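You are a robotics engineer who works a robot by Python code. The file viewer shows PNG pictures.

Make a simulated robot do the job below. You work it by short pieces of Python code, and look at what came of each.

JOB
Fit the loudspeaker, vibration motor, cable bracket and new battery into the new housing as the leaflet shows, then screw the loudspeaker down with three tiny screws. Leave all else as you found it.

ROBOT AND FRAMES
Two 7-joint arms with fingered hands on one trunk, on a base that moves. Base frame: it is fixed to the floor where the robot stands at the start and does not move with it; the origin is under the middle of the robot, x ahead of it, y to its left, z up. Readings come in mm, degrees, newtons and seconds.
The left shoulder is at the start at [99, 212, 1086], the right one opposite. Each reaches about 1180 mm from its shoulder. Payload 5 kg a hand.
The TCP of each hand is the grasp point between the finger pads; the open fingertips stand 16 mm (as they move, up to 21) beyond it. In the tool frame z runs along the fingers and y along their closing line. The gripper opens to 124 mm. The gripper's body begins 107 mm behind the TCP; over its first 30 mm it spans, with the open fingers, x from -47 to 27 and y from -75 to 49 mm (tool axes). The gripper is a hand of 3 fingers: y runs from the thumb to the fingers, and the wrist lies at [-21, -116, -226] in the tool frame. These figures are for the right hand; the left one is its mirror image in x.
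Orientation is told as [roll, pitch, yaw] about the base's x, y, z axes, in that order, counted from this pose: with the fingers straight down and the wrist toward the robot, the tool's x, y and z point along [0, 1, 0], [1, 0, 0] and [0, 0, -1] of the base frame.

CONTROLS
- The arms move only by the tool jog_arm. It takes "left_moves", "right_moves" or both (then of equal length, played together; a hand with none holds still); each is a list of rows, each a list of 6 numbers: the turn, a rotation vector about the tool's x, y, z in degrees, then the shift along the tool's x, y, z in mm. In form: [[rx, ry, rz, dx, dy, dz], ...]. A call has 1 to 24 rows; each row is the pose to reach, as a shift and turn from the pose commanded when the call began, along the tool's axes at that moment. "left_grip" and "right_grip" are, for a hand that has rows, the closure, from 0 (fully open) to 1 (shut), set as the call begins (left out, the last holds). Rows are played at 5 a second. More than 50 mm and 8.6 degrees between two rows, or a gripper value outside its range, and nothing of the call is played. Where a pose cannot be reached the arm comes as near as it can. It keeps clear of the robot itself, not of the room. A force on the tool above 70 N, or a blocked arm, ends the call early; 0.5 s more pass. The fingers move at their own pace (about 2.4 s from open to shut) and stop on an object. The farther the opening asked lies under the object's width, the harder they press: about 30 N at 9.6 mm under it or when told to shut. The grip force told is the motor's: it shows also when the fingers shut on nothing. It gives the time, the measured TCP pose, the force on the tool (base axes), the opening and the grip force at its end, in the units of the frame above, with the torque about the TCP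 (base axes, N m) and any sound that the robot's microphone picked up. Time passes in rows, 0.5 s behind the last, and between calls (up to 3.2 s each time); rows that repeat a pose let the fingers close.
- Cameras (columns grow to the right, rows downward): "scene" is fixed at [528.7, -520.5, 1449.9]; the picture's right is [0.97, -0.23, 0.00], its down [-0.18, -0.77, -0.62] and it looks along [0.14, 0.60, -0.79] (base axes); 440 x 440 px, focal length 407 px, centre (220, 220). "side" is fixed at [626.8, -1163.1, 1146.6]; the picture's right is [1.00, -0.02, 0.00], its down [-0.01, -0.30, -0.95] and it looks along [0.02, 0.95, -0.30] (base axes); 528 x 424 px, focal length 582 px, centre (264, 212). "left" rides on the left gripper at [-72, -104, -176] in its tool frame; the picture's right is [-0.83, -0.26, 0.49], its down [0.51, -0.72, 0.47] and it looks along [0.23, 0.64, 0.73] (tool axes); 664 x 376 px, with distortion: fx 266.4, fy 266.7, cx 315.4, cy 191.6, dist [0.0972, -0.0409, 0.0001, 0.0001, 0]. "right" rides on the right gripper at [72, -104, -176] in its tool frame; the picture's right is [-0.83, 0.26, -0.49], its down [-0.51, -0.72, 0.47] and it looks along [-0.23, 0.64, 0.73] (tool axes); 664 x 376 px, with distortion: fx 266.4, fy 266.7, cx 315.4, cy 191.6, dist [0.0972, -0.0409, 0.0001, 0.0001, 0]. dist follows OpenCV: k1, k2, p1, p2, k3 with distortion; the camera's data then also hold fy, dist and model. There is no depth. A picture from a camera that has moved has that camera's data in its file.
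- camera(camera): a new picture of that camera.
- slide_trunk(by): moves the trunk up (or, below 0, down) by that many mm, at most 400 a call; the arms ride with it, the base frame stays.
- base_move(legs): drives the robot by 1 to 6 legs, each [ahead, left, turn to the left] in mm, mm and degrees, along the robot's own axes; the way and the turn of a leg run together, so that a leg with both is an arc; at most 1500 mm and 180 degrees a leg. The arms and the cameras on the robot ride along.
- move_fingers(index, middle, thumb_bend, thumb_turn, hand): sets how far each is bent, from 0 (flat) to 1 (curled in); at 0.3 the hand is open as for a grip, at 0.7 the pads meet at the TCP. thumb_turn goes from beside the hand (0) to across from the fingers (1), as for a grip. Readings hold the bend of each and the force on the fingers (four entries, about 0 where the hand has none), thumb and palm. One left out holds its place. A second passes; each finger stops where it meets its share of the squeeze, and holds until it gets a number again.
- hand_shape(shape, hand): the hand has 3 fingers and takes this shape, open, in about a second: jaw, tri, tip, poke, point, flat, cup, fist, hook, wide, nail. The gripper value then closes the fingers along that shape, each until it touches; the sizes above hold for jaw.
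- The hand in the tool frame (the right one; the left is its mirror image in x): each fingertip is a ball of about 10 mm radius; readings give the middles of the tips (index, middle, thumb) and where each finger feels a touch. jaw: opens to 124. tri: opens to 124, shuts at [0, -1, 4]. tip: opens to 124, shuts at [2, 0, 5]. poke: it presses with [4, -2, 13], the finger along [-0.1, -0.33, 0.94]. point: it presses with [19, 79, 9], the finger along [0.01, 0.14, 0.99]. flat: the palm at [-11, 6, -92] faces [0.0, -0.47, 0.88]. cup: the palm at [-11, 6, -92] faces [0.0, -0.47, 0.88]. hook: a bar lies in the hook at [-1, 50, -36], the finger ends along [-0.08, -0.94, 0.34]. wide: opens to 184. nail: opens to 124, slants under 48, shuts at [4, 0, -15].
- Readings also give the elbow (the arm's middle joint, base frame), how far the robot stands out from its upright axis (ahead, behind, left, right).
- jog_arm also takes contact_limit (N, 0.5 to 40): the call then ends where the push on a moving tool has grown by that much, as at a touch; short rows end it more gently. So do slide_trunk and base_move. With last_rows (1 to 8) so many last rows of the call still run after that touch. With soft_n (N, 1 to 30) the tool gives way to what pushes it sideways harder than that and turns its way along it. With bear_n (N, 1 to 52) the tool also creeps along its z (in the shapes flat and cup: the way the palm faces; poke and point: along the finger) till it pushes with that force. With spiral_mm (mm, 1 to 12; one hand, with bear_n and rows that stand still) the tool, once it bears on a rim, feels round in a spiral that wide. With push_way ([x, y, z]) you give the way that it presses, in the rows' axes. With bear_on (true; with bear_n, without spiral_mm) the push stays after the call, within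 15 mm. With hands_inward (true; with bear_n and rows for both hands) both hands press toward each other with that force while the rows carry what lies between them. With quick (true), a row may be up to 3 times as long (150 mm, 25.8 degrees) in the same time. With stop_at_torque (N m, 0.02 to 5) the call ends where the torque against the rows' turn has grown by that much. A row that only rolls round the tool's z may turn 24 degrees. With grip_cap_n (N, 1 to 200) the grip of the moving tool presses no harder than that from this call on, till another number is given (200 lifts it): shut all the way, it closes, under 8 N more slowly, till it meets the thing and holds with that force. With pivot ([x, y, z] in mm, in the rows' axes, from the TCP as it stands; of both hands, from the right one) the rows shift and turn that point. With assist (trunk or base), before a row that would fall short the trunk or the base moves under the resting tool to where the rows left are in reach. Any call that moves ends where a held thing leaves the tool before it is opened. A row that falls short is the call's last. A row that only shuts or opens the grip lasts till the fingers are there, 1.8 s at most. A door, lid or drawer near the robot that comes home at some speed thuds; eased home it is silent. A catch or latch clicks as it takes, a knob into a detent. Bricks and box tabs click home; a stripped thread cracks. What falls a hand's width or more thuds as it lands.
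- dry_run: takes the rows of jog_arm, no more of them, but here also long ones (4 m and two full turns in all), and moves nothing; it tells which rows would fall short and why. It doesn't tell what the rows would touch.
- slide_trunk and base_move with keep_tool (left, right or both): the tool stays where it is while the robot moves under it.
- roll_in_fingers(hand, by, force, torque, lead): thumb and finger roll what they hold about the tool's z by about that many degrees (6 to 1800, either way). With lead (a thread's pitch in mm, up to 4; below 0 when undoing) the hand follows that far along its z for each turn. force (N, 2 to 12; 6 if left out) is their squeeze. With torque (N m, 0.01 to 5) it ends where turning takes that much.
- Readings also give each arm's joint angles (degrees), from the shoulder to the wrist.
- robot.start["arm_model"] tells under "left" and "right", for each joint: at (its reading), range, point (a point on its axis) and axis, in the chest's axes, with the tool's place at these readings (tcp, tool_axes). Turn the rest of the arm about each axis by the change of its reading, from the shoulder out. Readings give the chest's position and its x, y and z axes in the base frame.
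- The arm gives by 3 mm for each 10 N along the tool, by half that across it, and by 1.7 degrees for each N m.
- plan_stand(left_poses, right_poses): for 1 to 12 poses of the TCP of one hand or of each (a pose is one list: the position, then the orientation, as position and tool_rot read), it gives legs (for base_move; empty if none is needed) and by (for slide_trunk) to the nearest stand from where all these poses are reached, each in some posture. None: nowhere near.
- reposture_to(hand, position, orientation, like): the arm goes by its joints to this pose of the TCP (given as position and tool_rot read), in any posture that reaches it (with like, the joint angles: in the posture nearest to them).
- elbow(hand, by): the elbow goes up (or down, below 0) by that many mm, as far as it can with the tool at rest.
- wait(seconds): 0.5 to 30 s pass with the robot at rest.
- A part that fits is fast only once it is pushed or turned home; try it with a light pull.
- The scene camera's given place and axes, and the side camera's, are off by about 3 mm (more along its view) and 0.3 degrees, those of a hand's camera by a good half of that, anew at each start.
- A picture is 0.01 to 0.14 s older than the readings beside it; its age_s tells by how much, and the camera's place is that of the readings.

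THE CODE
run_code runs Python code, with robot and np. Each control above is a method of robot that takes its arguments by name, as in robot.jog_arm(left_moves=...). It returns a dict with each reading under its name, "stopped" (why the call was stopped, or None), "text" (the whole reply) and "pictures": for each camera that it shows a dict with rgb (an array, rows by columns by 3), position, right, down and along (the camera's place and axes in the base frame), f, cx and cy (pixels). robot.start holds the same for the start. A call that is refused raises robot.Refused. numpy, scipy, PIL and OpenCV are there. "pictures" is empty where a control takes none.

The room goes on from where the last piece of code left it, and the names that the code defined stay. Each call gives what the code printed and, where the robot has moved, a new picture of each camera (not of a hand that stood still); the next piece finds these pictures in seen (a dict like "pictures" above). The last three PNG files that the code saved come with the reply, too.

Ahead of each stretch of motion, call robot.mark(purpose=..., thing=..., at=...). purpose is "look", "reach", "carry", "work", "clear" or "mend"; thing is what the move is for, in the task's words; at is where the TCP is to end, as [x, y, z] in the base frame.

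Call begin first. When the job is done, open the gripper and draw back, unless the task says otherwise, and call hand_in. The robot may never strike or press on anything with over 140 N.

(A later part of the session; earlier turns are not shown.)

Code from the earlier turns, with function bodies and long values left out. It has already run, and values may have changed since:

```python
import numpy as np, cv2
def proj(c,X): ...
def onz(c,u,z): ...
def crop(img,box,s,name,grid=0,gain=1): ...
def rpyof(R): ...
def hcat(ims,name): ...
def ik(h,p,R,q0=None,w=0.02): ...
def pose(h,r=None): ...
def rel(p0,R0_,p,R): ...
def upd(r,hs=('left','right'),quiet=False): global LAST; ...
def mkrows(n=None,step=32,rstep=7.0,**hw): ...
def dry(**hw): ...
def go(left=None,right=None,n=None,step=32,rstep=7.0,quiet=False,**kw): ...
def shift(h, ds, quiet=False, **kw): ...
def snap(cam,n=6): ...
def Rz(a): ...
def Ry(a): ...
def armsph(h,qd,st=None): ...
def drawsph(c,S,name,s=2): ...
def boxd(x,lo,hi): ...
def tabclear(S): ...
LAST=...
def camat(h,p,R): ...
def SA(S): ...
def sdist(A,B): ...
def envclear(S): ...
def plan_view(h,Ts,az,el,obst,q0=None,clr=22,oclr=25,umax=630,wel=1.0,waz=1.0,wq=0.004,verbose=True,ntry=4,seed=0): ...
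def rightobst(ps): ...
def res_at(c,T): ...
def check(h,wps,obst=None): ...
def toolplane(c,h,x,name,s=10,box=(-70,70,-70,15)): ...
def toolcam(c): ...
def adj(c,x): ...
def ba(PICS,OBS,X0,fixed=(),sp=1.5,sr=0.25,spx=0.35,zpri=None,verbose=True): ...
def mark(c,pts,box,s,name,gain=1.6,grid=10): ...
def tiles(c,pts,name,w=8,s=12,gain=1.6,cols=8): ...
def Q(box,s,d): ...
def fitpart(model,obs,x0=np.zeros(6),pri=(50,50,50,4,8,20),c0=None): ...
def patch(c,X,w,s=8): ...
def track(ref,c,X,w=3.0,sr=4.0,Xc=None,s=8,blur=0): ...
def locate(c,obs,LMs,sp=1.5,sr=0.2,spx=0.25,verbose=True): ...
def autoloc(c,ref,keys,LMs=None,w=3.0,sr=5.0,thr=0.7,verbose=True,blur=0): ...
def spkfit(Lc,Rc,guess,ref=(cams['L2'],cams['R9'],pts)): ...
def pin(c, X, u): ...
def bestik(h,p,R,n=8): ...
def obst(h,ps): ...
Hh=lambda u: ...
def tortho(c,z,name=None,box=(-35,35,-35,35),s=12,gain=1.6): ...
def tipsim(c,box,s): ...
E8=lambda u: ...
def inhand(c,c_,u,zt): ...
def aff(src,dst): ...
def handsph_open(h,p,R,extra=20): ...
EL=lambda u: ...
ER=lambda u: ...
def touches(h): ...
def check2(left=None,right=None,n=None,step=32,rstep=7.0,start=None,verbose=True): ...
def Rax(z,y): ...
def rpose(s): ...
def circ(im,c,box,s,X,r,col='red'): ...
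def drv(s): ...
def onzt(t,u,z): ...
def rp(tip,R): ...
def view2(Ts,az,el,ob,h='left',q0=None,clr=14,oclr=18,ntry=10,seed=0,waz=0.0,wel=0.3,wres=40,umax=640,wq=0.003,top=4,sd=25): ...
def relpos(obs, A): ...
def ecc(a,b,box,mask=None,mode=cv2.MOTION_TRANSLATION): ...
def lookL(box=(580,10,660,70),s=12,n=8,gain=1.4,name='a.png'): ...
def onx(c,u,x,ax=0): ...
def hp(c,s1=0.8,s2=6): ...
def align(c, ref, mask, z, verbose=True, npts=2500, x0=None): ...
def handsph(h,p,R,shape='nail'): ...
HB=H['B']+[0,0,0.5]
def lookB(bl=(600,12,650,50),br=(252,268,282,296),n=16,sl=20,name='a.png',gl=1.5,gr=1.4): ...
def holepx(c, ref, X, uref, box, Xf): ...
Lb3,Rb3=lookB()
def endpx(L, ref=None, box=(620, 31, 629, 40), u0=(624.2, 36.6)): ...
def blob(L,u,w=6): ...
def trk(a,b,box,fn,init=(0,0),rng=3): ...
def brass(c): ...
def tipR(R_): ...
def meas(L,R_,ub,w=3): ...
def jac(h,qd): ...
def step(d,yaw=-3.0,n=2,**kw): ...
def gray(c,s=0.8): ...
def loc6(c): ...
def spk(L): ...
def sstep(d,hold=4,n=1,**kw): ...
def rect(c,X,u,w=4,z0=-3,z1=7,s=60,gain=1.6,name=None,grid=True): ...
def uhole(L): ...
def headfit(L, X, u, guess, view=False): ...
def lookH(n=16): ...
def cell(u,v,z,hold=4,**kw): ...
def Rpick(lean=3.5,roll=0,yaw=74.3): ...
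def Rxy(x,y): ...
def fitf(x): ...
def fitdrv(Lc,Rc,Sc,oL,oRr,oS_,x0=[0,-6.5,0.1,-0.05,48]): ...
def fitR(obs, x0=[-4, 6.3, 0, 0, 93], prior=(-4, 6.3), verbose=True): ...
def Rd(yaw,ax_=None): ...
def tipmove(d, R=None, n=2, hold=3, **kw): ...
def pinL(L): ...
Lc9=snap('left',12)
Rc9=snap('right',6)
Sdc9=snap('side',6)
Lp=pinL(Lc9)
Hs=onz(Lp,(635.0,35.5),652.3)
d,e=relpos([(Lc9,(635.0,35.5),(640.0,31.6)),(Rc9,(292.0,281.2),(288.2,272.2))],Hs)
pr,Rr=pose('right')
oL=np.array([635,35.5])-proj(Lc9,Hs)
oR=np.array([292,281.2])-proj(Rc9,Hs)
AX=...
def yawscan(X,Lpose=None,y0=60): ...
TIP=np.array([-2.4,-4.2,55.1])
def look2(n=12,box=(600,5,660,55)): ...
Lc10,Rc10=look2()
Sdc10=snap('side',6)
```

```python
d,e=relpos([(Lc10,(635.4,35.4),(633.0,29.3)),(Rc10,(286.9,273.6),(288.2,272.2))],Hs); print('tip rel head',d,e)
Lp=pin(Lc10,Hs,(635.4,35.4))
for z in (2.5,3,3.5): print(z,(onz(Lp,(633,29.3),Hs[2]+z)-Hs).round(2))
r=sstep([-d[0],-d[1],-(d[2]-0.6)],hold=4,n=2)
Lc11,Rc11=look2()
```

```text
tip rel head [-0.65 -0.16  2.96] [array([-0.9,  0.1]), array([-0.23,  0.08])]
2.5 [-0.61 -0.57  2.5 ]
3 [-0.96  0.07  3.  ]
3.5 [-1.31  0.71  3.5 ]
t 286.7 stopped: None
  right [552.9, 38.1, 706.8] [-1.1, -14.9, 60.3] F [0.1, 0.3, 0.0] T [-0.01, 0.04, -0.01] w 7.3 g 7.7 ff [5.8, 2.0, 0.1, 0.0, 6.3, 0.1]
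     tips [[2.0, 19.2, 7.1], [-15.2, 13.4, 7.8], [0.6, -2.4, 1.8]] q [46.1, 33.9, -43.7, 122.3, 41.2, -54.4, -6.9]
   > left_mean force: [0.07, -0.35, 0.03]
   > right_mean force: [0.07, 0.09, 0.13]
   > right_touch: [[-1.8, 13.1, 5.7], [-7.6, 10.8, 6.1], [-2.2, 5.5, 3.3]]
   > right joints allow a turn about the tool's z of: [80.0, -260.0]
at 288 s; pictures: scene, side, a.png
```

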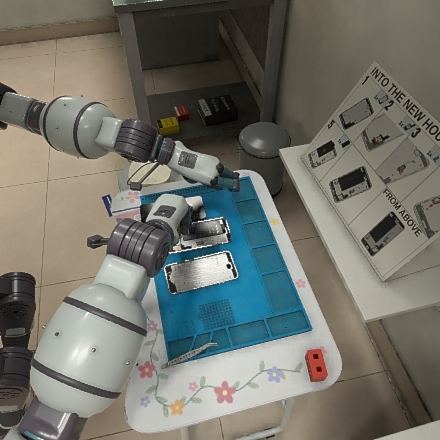

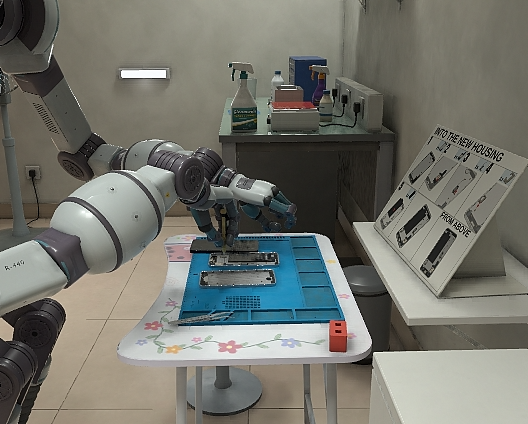

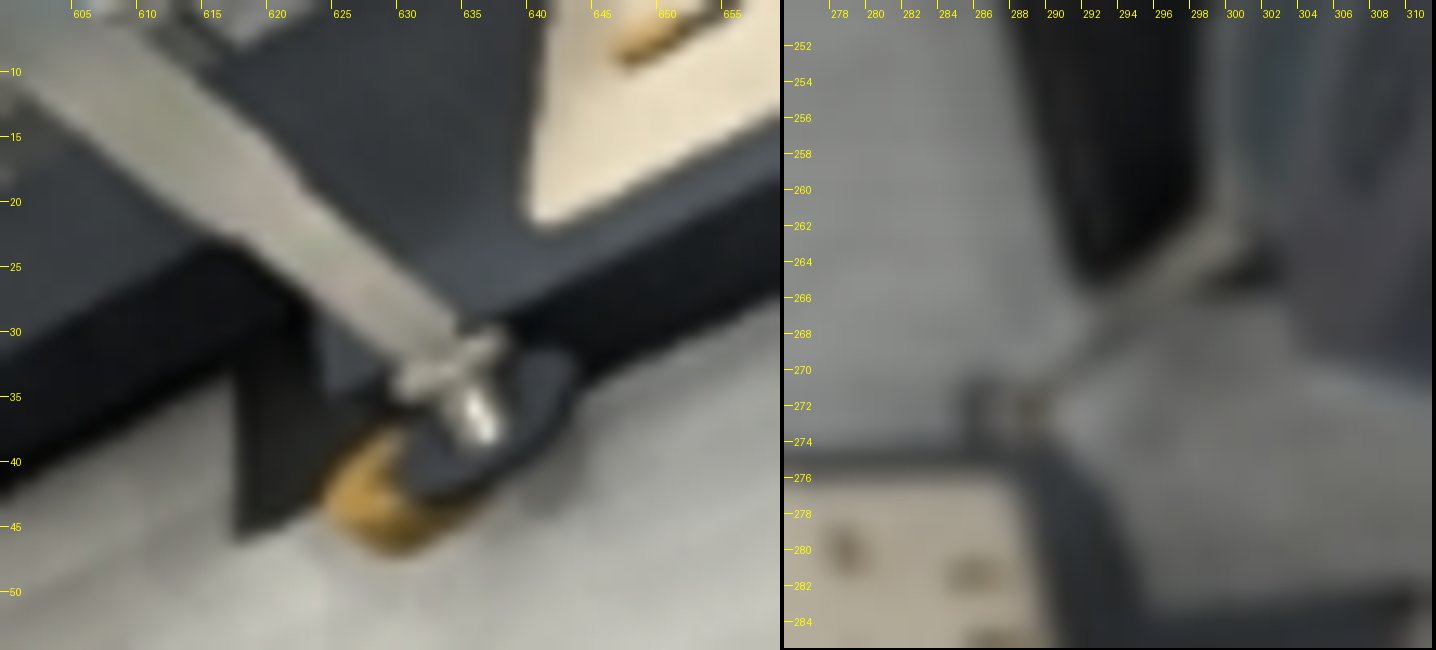

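```python
def rv(L,name='a.png',X=None,u=None,ret=False):
    u=uhole(L) if u is None else u
    im=rect(L,HB if X is None else X,u,w=4,z0=-3,z1=5,s=80,gain=1.6)
    if name: im.save(name)
    return im
Lc11=snap('left',24)
hcat([rv(Lc11,None),rv(Lc10,None)],'a.png'); print(spk(Lc11),spk(Lc10),headfit(Lc11,HB,uhole(Lc11),None))
```

```text
[-2.54  0.49] [-2.51  0.4 ] (array([-0.07,  1.9 ]), 0.69)
at 288 s; pictures: a.png
```

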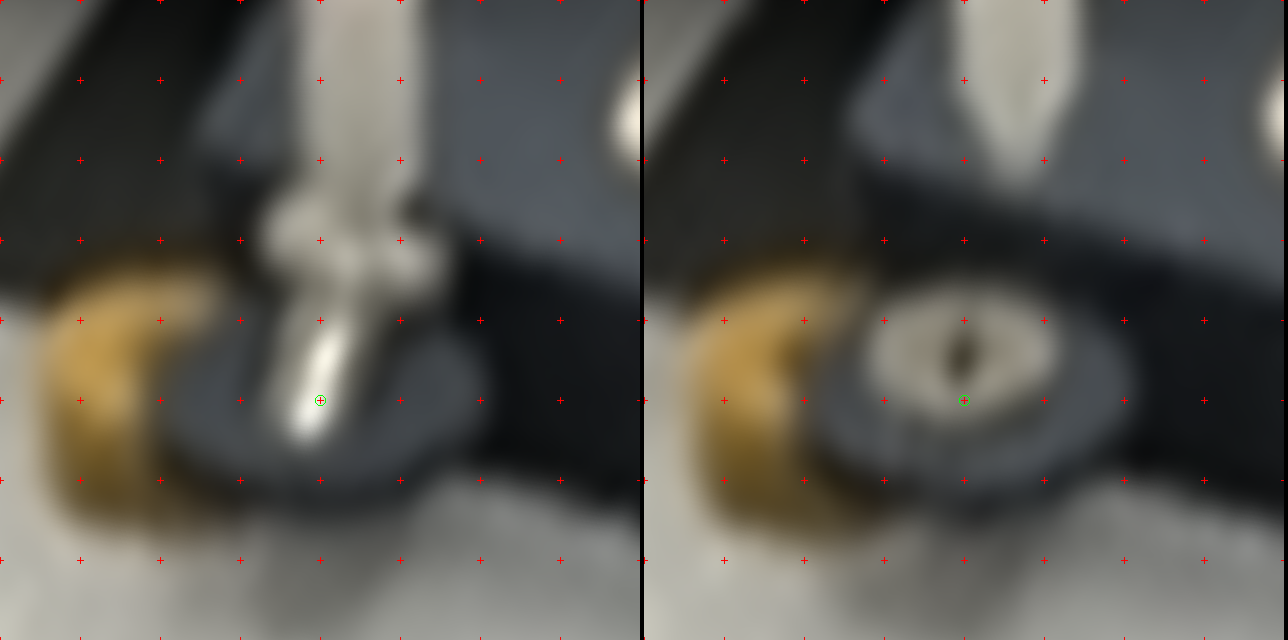

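```python
robot.mark(purpose='mend',thing='loudspeaker (pull back onto its bosses with the screw)',at=[555.3,38,706.8])
r=sstep([1.0,0,0],hold=3)
def lookS(n=20):
    L=snap('left',n); im=rv(L,None); R_=snap('right',4)
    hcat([im,crop(R_['rgb'],(276,250,312,286),18,None,2,1.3)],'a.png'); print('speaker',spk(L).round(2),'head',headfit(L,HB,uhole(L),None)); return L,R_
Lc12,Rc12=lookS()
```

```text
t 288.8 stopped: None
  right [553.9, 36.3, 706.6] [-1.1, -14.9, 60.3] F [0.2, -0.4, -0.5] T [-0.03, -0.01, -0.03] w 7.3 g 7.2 ff [5.8, 2.1, 0.1, 0.0, 6.3, 0.1]
     tips [[2.0, 19.2, 7.1], [-15.2, 13.4, 7.8], [0.6, -2.4, 1.8]] q [46.1, 33.9, -43.7, 122.2, 41.3, -54.4, -7.0]
   > left_mean force: [-0.11, 0.12, -0.42]
   > right_mean force: [-0.13, 0.15, 0.09]
   > right_touch: [[-1.8, 12.5, 5.3], [-7.9, 11.1, 6.5], [-1.8, 5.4, 3.5]]
   > right joints allow a turn about the tool's z of: [80.0, -260.0]
speaker [-2.43  0.25] head (array([-0.24,  2.14]), 0.76)
at 302 s; pictures: scene, side, a.png
```

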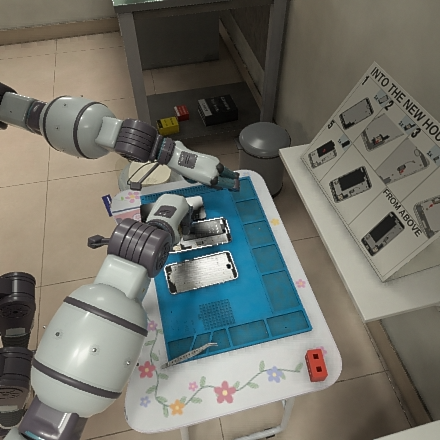

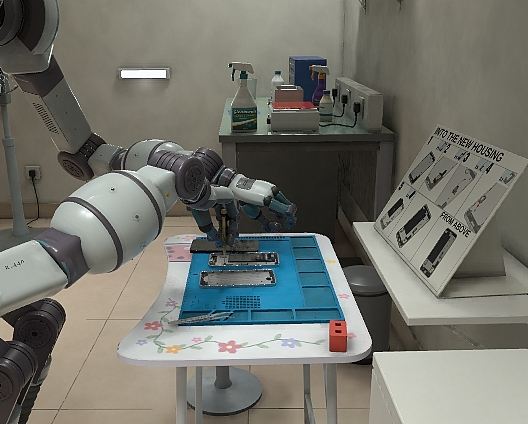

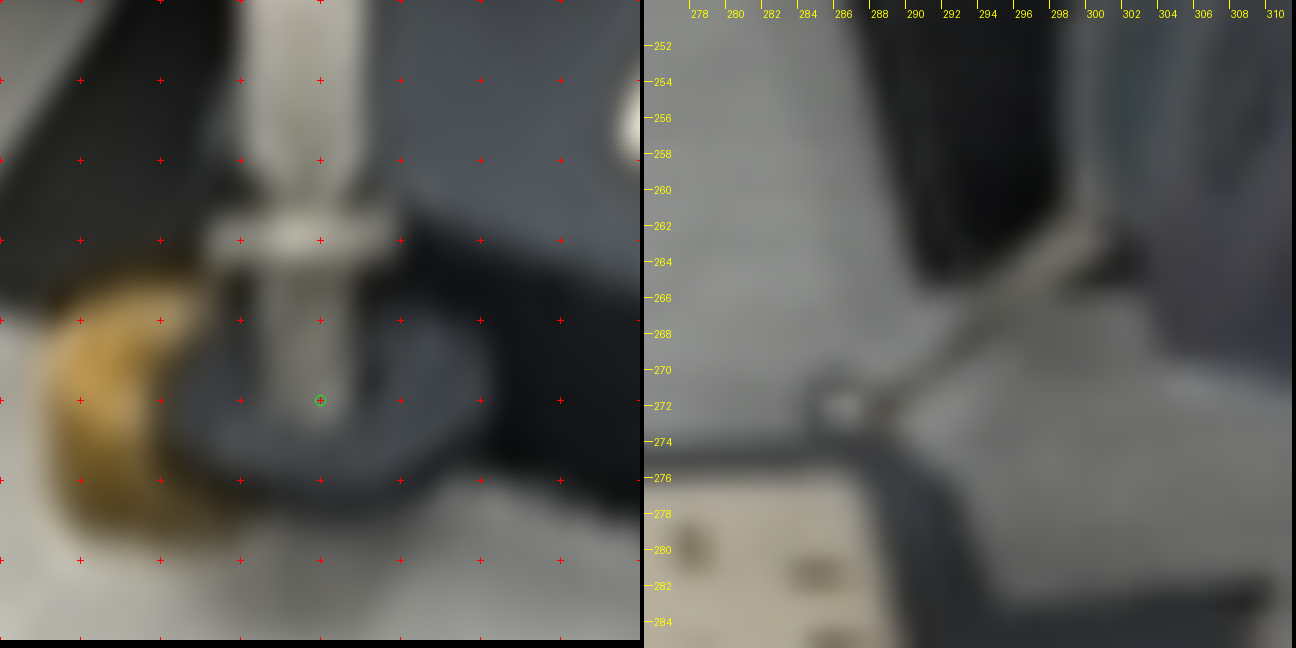

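```python
r=shift('right',[[-0.6,1.2,0.3],[-0.8,1.4,1.5],[-0.8,1.4,3.0],[-3,1.6,3.0],[-5,1.8,2.5],[-5,1.8,1.0]]+[[-5,1.8,0.0]]*3)
Lc13=snap('left',4); Rc13=snap('right',2)
hcat([crop(Lc13['rgb'],(604,5,664,55),13,None,5,1.6),crop(Rc13['rgb'],(276,250,312,286),18,None,2,1.3)],'a.png'); print(spk(Lc13))
```

```text
t 308.0 stopped: None
  right [548.9, 40.2, 705.0] [-1.0, -14.7, 60.4] F [0.0, 0.3, -0.2] T [0.05, -0.02, 0.0] w 7.3 g 6.9 ff [5.7, 2.1, 0.0, 0.1, 6.3, 0.0]
     tips [[2.0, 19.2, 7.1], [-15.2, 13.4, 7.8], [0.6, -2.4, 1.8]] q [45.7, 33.8, -43.8, 122.7, 40.6, -54.5, -6.6]
   > left_mean force: [-0.07, 0.32, -0.19]
   > right_mean force: [-0.13, 0.34, 0.16]
   > right_touch: [[-2.6, 12.7, 5.0], [-7.4, 11.3, 6.3], [-2.7, 5.6, 3.0]]
   > right joints allow a turn about the tool's z of: [80.0, -260.0]
[-2.28  0.07]
at 308 s; pictures: scene, right, side, a.png
```

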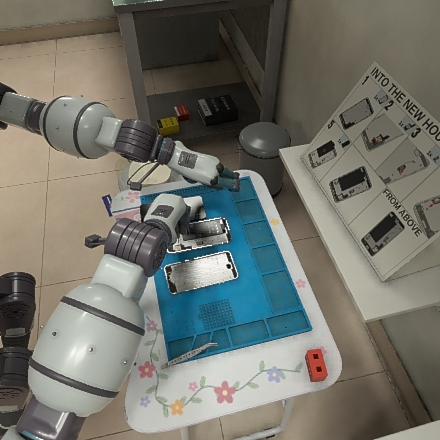

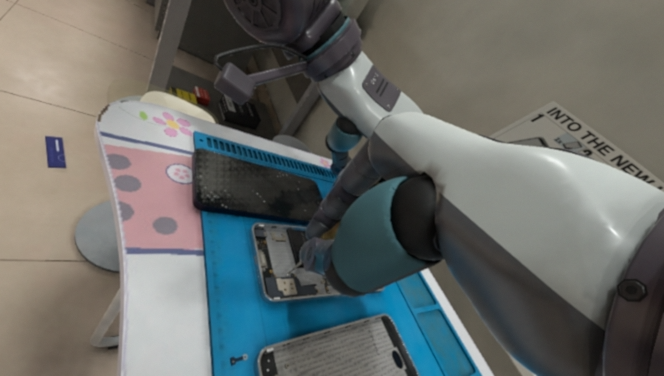

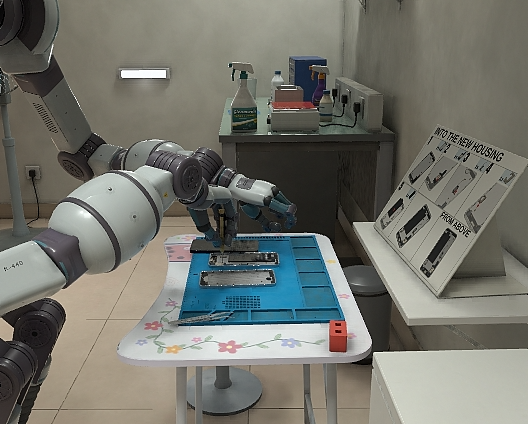

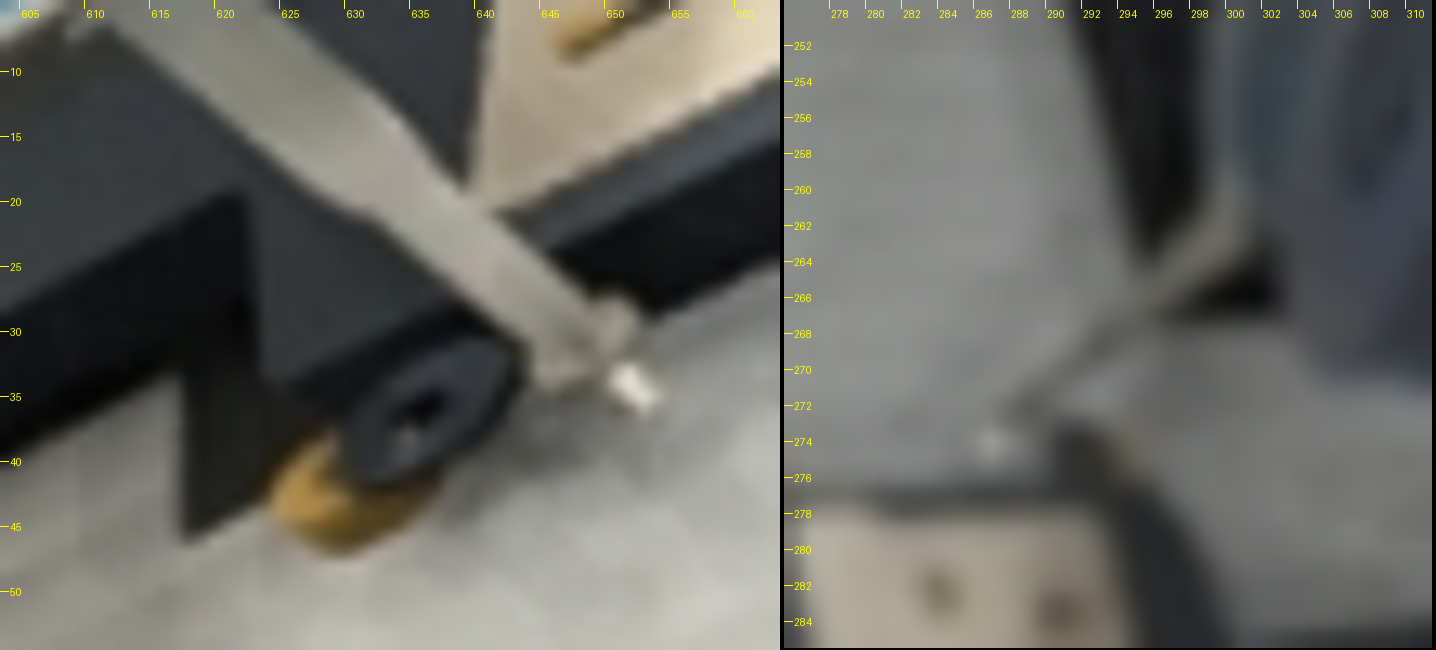

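```python
Lc13=snap('left',12); Rc13=snap('right',8)
Lp=pinL(Lc13); HL=onz(Lp,uhole(Lc13),651.8); print('lug hole',HL,uhole(Lc13))
for z in (651.5,652,652.5,653,653.5): print(z,(onz(Lp,(648,31.1),z)-HL).round(2))
print(relpos([(Lc13,uhole(Lc13),(648,31.1)),(Rc13,(292,274.8),(288.4,272.1))],HL))
for c in (Rc10,Rc11,Rc12,Rc13):
    pt,Rt,n_,e=loc6(c); print((pt+Rt@TIP).round(2),rpyof(Rt).round(2),n_,round(e,2))
rect(Lc13,HB,uhole(Lc13),w=6,z0=-3,z1=5,s=80,gain=1.6).save('a.png')
```

```text
lug hole [563.27  45.53 651.8 ] [623.72  42.82]
651.5 [-7.04 -0.46 -0.3 ]
652 [-7.37  0.15  0.2 ]
652.5 [-7.69  0.77  0.7 ]
653 [-8.02  1.38  1.2 ]
653.5 [-8.35  2.    1.7 ]
(array([-6.79,  1.37,  2.14]), [array([-5.96,  0.48]), array([-1.61,  0.44])])
[557.21  45.34 655.13] [ -1.28 -15.09  60.86] 52 0.26
[557.94  44.81 653.29] [ -1.56 -15.4   61.07] 55 0.42
[558.91  44.57 653.1 ] [ -1.49 -15.33  61.03] 54 0.41
[553.82  46.92 652.73] [ -1.49 -15.33  61.07] 54 0.45
at 308 s; pictures: a.png
```

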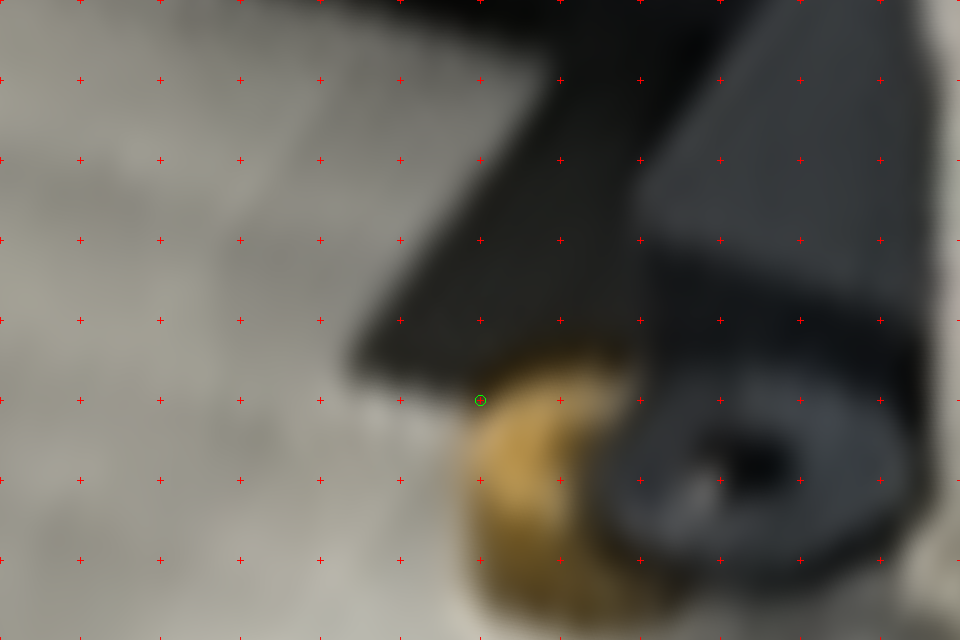

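```python
r=shift('right',[[0,-1.0,-1.0],[1,-1.1,-1.0],[2,-1.1,-1.0]]+[[2,-1.1,-1.0]]*3)
Lref=Lc13
def spk2(L):
    # speaker offset from its boss: ring B against housing-fixed patches, reference Lref (-2.3, 0.1)
    h=(ecc(Lref,L,(592,58,614,76))[0]+ecc(Lref,L,(560,52,585,64))[0])/2
    a=ecc(Lref,L,(645,2,662,20))[0]; c=ecc(Lref,L,(572,26,590,44))[0]
    J=np.array([[-3.26,-0.4],[1.61,2.09]]); return (np.linalg.solve(J,a-h)+[-2.3,0.1]).round(2),(c-h).round(2),h.round(2)
def lookP(n=6,box=(604,15,664,55)):
    L=snap('left',n); hcat([crop(L['rgb'],box,16,None,5,1.7)],'a.png'); print(spk2(L)); return L
Lc14=lookP()
```

```text
t 309.3 stopped: None
  right [550.3, 38.4, 705.7] [-1.1, -14.8, 60.2] F [0.1, 0.3, 0.3] T [0.01, -0.01, 0.0] w 7.2 g 7.1 ff [5.9, 2.1, 0.1, 0.0, 6.2, 0.0]
     tips [[2.0, 19.2, 7.1], [-15.2, 13.4, 7.8], [0.6, -2.4, 1.8]] q [45.8, 33.9, -43.7, 122.4, 40.9, -54.3, -6.8]
   > left_mean force: [-0.31, -0.02, -0.33]
   > right_mean force: [-0.18, -0.29, -0.15]
   > right_touch: [[-2.1, 13.0, 4.5], [-8.9, 9.9, 5.8], [-2.6, 5.2, 2.7]]
   > right joints allow a turn about the tool's z of: [80.0, -260.0]
(array([-1.52,  0.22]), array([-1.06,  0.74]), array([-0.38,  0.03]))
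at 310 s; pictures: scene, side, a.png
```

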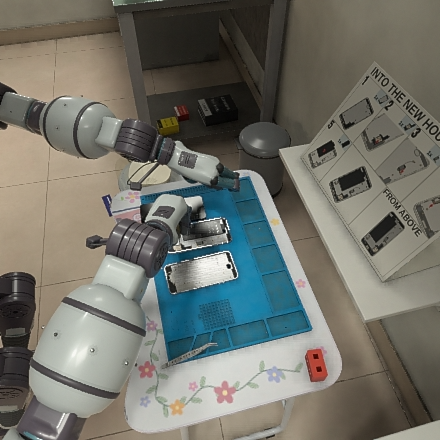

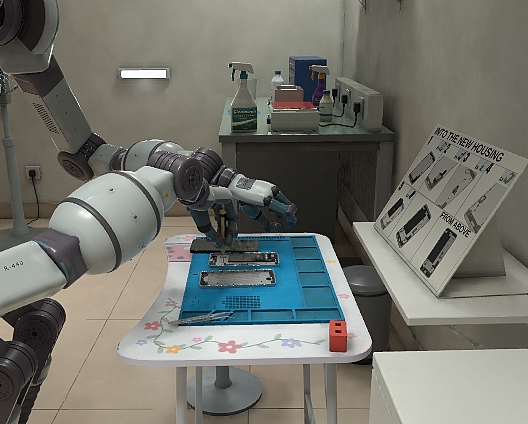

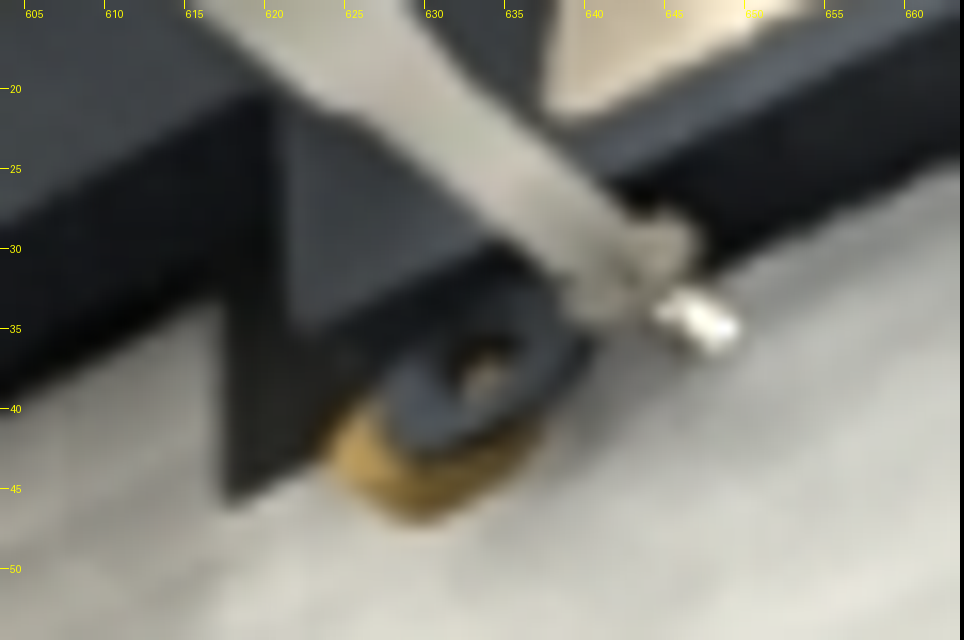

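```python
r=sstep([1.0,0,0],hold=3)
def lookP(n=8,box=(604,15,664,55)):
    L=snap('left',n); Lp=pinL(L); mark(Lp,{'B':HB},box,16,'a.png',gain=1.7,grid=5); print(spk2(L),proj(Lp,HB).round(2)); return L
Lc15=lookP()
```

```text
t 310.4 stopped: None
  right [552.4, 38.5, 706.2] [-1.0, -14.8, 60.4] F [-0.4, -0.1, 0.2] T [0.0, 0.0, 0.0] w 7.2 g 7.2 ff [5.7, 2.3, 0.0, 0.1, 6.3, 0.1]
     tips [[2.0, 19.2, 7.1], [-15.2, 13.4, 7.8], [0.6, -2.4, 1.8]] q [45.9, 33.9, -43.7, 122.3, 41.0, -54.3, -6.9]
   > left_mean force: [-0.16, -0.05, -0.11]
   > right_mean force: [-0.02, 0.21, -0.05]
   > right_touch: [[-2.6, 13.2, 4.6], [-8.2, 11.5, 6.2], [-1.9, 5.0, 3.1]]
   > right joints allow a turn about the tool's z of: [80.0, -260.0]
(array([-0.8 ,  0.26]), array([-2.88,  1.9 ]), array([-0.62,  0.26])) [628.67  40.22]
at 313 s; pictures: scene, side, a.png
```

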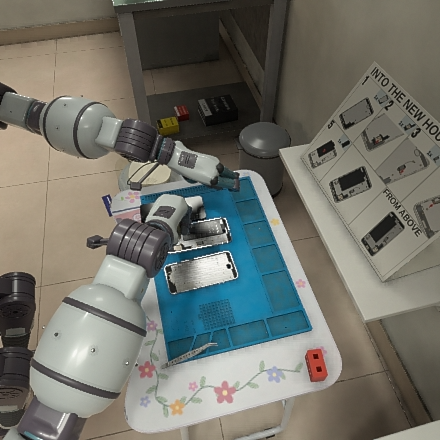

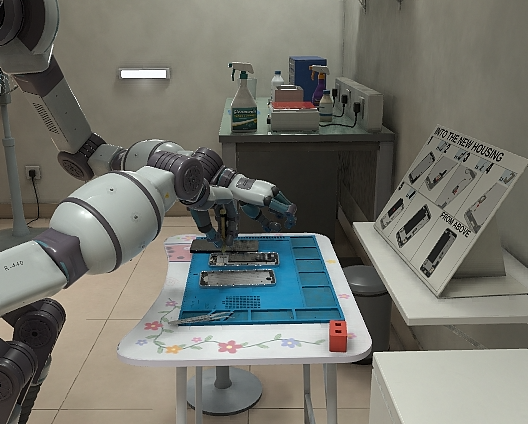

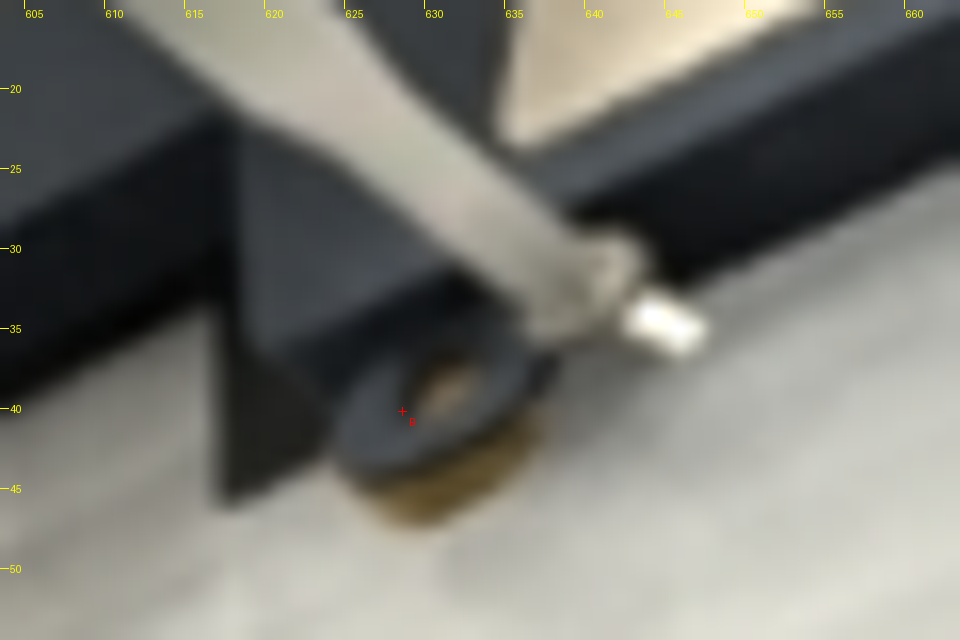

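```python
r=shift('right',[[0.9,0,0]]*3+[[-0.5,0.3,0.5],[-1,0.5,2.5],[-1,0.5,3.5],[-1,0.5,3.5],[-1,0.5,3.5]])
Lc16=lookP(12)
```

```text
t 314.3 stopped: None
  right [550.1, 37.8, 709.3] [-1.1, -14.8, 60.3] F [-0.5, 0.5, -0.1] T [-0.02, 0.02, -0.01] w 7.2 g 7.3 ff [5.8, 2.3, 0.1, 0.0, 6.4, 0.0]
     tips [[2.0, 19.2, 7.1], [-15.2, 13.4, 7.8], [0.6, -2.4, 1.8]] q [46.0, 33.9, -43.7, 122.7, 40.9, -54.7, -6.6]
   > left_mean force: [-0.21, 0.08, -0.15]
   > right_mean force: [-0.05, 0.3, 0.35]
   > right_touch: [[-2.0, 12.9, 5.1], [-7.3, 11.4, 6.1], [-2.3, 4.0, 2.8]]
   > right joints allow a turn about the tool's z of: [80.0, -260.0]
(array([-0.26,  0.32]), array([-4.52,  2.7 ]), array([-0.97,  0.34])) [628.27  40.32]
at 314 s; pictures: scene, right, side, a.png
```

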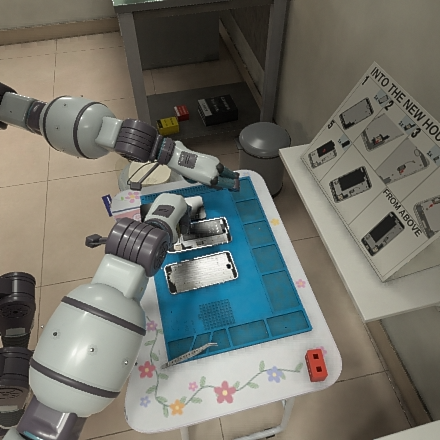

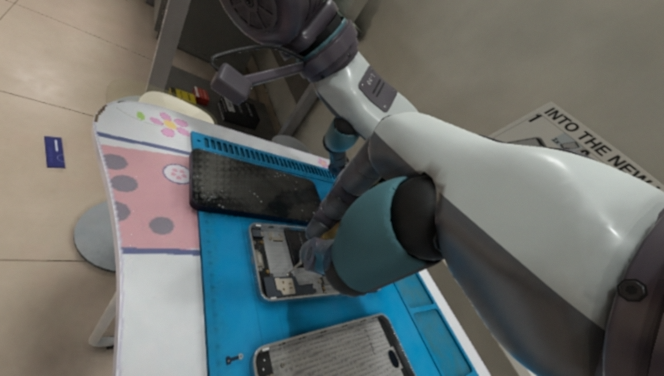

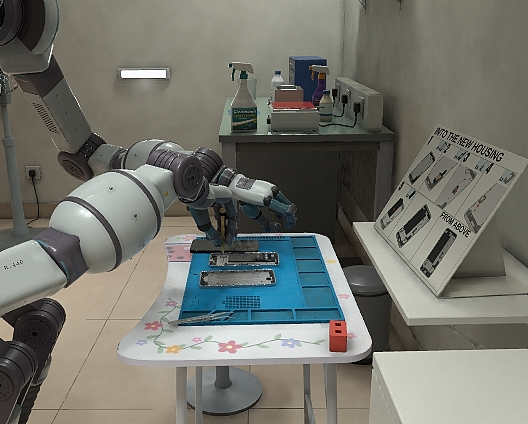

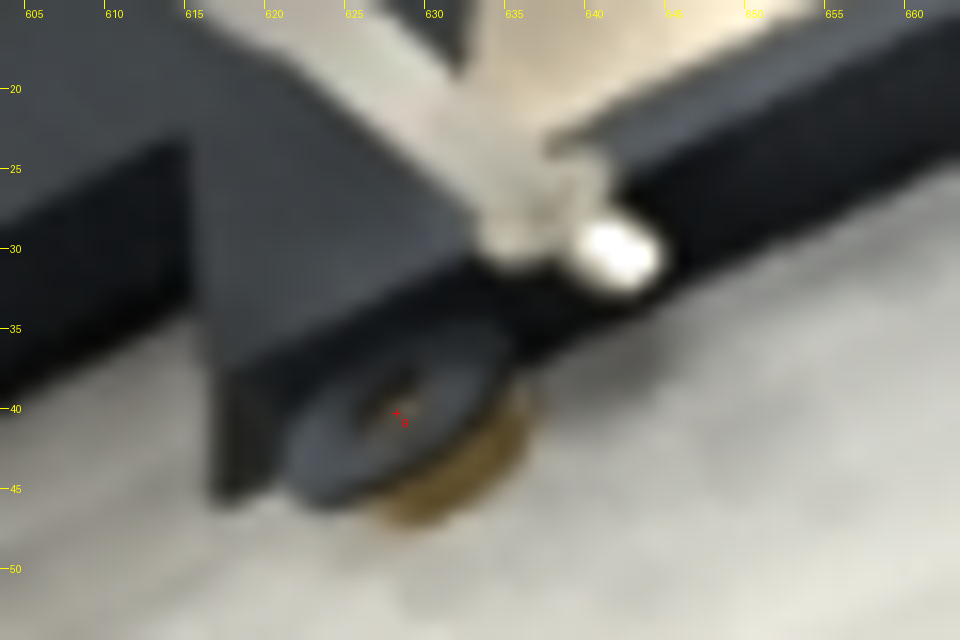

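```python
Lc16=snap('left',24); Rc16=snap('right',8); Lp=pinL(Lc16); uB=proj(Lp,HB)
hcat([rect(Lc16,HB,uB,w=5,z0=-3,z1=5,s=70,gain=1.9),rect(Lb3,HB,uhole(Lb3),w=5,z0=-3,z1=5,s=70,gain=1.6)],'a.png')
HC=np.array([584.16,29.27,651.8])
L3p=pin(Lb3,HB,uhole(Lb3))
hcat([rect(Lc16,HC,proj(Lp,HC),w=5,z0=-3,z1=5,s=70,gain=1.9),rect(Lb3,HC,proj(L3p,HC),w=5,z0=-3,z1=5,s=70,gain=1.6)],'b.png')
for c in (Rc13,Rc16):
    pt,Rt,n_,e=loc6(c); print((pt+Rt@TIP).round(2),rpyof(Rt).round(2),n_,round(e,2))
for z in (654.5,655,655.5,656): print(z,(onz(Lp,(637.3,27.3),z)-HB).round(2))
```

```text
[553.82  46.92 652.73] [ -1.49 -15.33  61.07] 54 0.45
[555.45  45.42 654.53] [ -1.18 -15.04  60.76] 52 0.22
654.5 [-4.07 -1.03  2.7 ]
655 [-4.42 -0.39  3.2 ]
655.5 [-4.76  0.25  3.7 ]
656 [-5.11  0.89  4.2 ]
at 314 s; pictures: a.png, b.png
```

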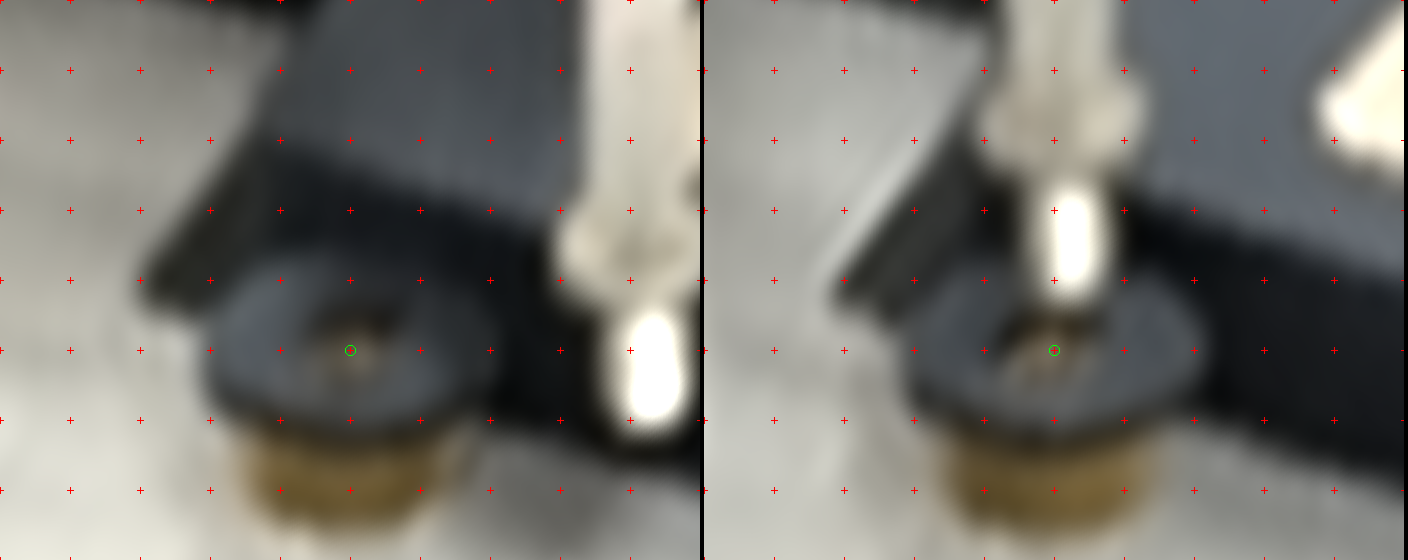

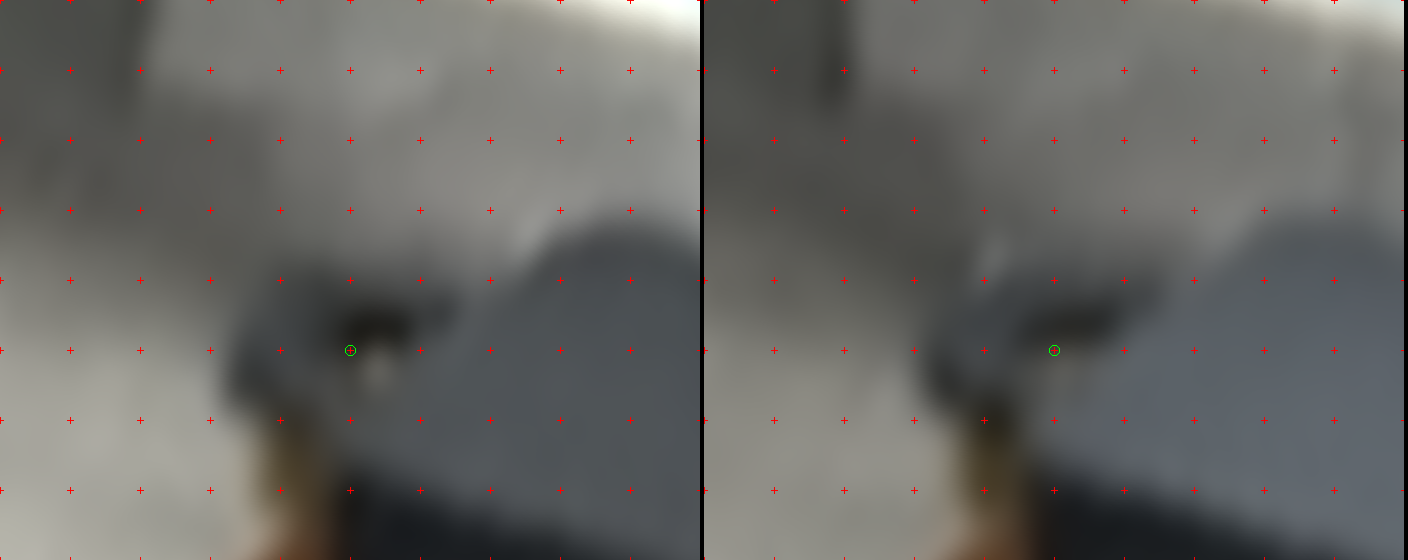

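```python
robot.mark(purpose='carry',thing='first tiny screw into hole B',at=[555.5,38,707])
Lref2=Lc16; uBref=uB.copy()
def uBnow(L):
    h=(ecc(Lref2,L,(592,58,614,76))[0]+ecc(Lref2,L,(560,52,585,64))[0])/2
    return uBref+h*np.array([1.1,1.05])
def lookQ(n=12):
    L=snap('left',n); u=uBnow(L); rect(L,HB,u,w=4,z0=-3,z1=6,s=80,gain=1.8).save('a.png'); print('head',headfit(L,HB,u,None),'u',u.round(2)); return L
r=sstep([4.6,0,0],hold=3,n=2)
Lc17=lookQ()
```

```text
t 315.5 stopped: None
  right [555.8, 40.2, 707.1] [-1.1, -14.8, 60.3] F [0.3, 0.3, 0.3] T [0.0, 0.02, 0.01] w 7.2 g 7.2 ff [5.7, 2.3, 0.0, 0.0, 6.3, 0.0]
     tips [[2.0, 19.2, 7.1], [-15.2, 13.4, 7.8], [0.6, -2.4, 1.8]] q [46.4, 33.7, -43.7, 122.1, 41.3, -54.6, -6.9]
   > left_mean force: [-0.02, -0.08, -0.42]
   > right_mean force: [-0.18, 0.21, -0.1]
   > right_touch: [[-2.0, 12.7, 5.4], [-8.5, 11.7, 5.7], [-2.0, 4.4, 2.9]]
   > right joints allow a turn about the tool's z of: [150.0, -260.0]
head (array([0.01, 2.6 ]), 0.95) u [628.22  40.5 ]
at 316 s; pictures: scene, right, side, a.png
```

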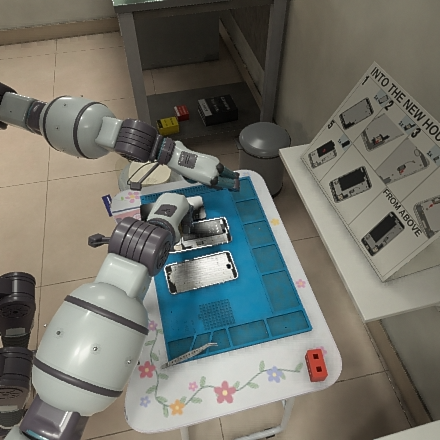

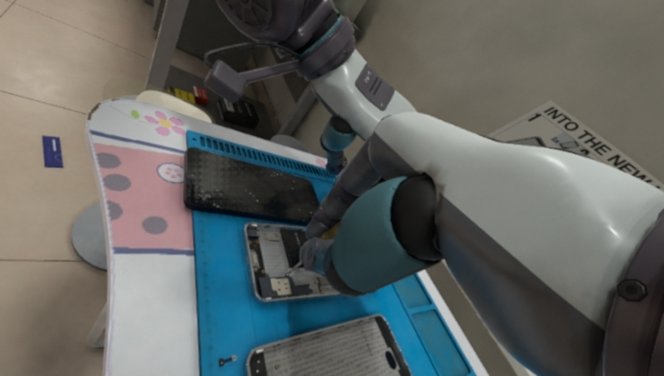

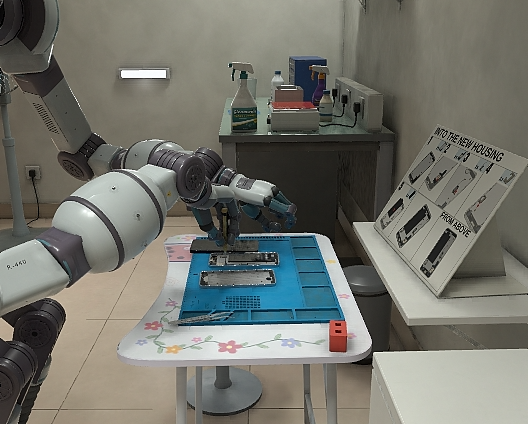

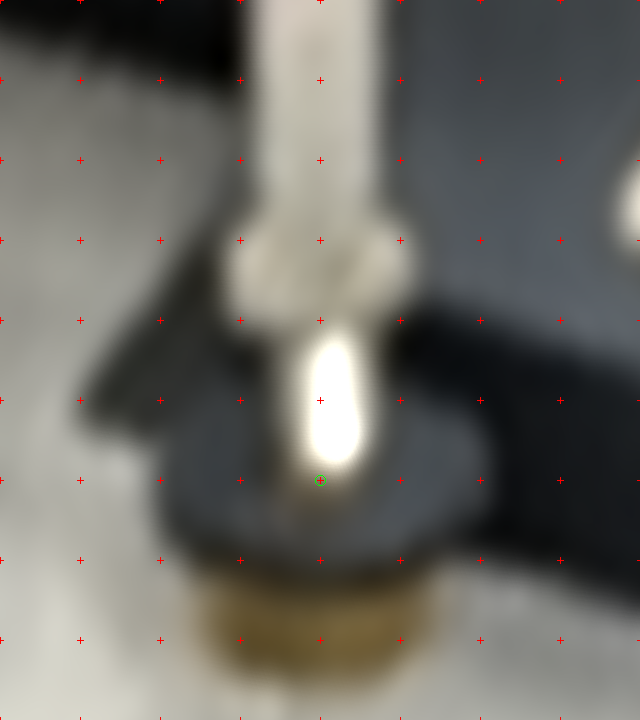

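```python
Rc17=snap('right',8)
pt,Rt,n_,e=loc6(Rc17); print((pt+Rt@TIP).round(2),rpyof(Rt).round(2),n_,round(e,2))
hcat([crop(Rc17['rgb'],(276,258,304,286),24,None,2,1.3)],'b.png')
r=sstep([0,0,-1.0],hold=3)
Lc18=lookQ(8)
```

```text
[560.15  45.64 654.43] [ -1.2  -15.06  60.79] 53 0.24
t 316.4 stopped: None
  right [555.8, 40.1, 707.1] [-1.1, -14.8, 60.3] F [0.8, -0.2, 0.5] T [0.0, 0.01, 0.0] w 7.2 g 6.9 ff [5.8, 2.2, 0.0, 0.0, 6.3, 0.0]
     tips [[2.0, 19.2, 7.1], [-15.2, 13.4, 7.8], [0.6, -2.4, 1.8]] q [46.4, 33.7, -43.7, 122.1, 41.3, -54.6, -6.9]
   > left_mean force: [-0.2, -0.19, 0.08]
   > right_mean force: [-0.15, -0.08, 0.04]
   > right_touch: [[-1.6, 13.1, 5.6], [-7.7, 10.8, 5.9], [-1.6, 4.7, 2.8]]
   > right joints allow a turn about the tool's z of: [80.0, -260.0]
head (array([0.08, 2.52]), 0.95) u [628.33  40.38]
at 316 s; pictures: scene, side, b.png, a.png
```

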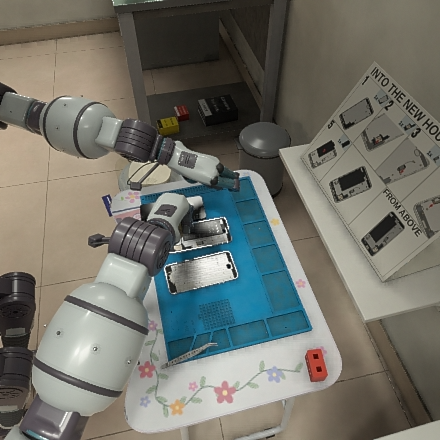

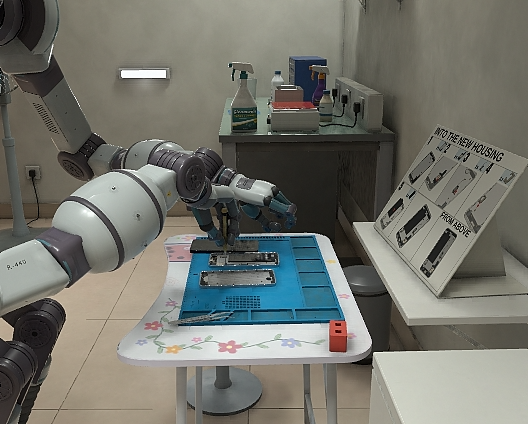

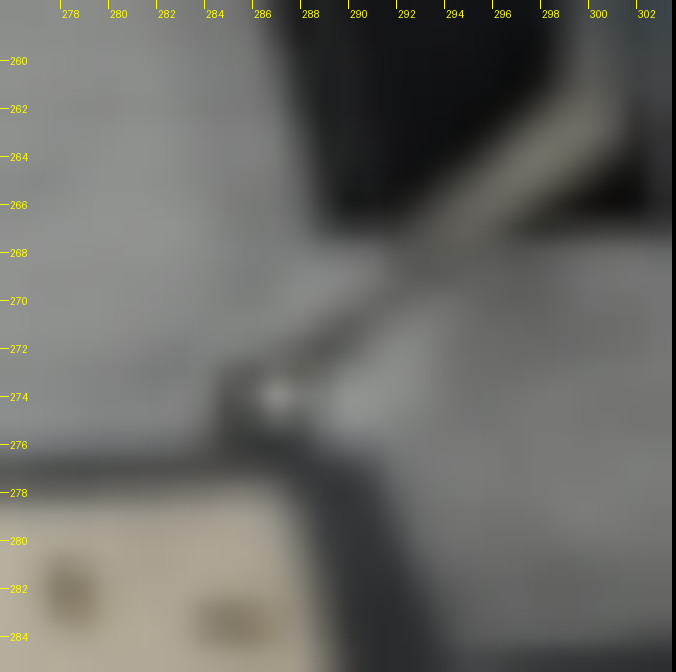

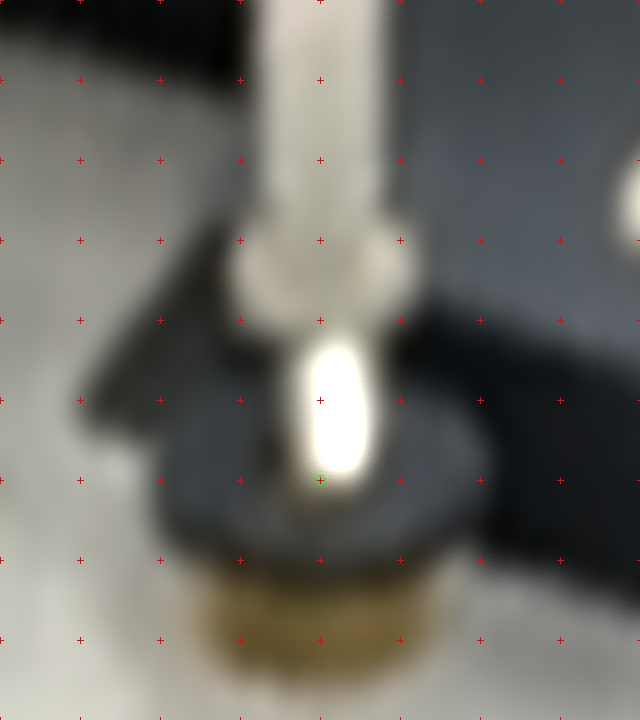

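```python
r=sstep([0,0,-1.0],hold=3)
Lc19=lookQ(6)
```

```text
t 317.3 stopped: None
  right [555.8, 38.6, 706.9] [-1.1, -14.7, 60.4] F [0.4, -0.3, -0.9] T [-0.01, -0.03, 0.01] w 7.2 g 7.9 ff [5.9, 2.4, 0.1, 0.1, 6.2, 0.0]
     tips [[2.0, 19.2, 7.1], [-15.2, 13.4, 7.8], [0.6, -2.4, 1.8]] q [46.3, 33.7, -43.7, 122.0, 41.3, -54.4, -7.0]
   > left_mean force: [-0.04, -0.11, -0.17]
   > right_mean force: [-0.02, -0.23, -0.22]
   > right_touch: [[-1.6, 12.4, 4.9], [-8.3, 10.8, 6.3], [-1.9, 4.9, 3.1]]
   > right joints allow a turn about the tool's z of: [80.0, -260.0]
head (array([-0.14,  2.1 ]), 0.71) u [629.36  40.12]
at 321 s; pictures: scene, side, a.png
```

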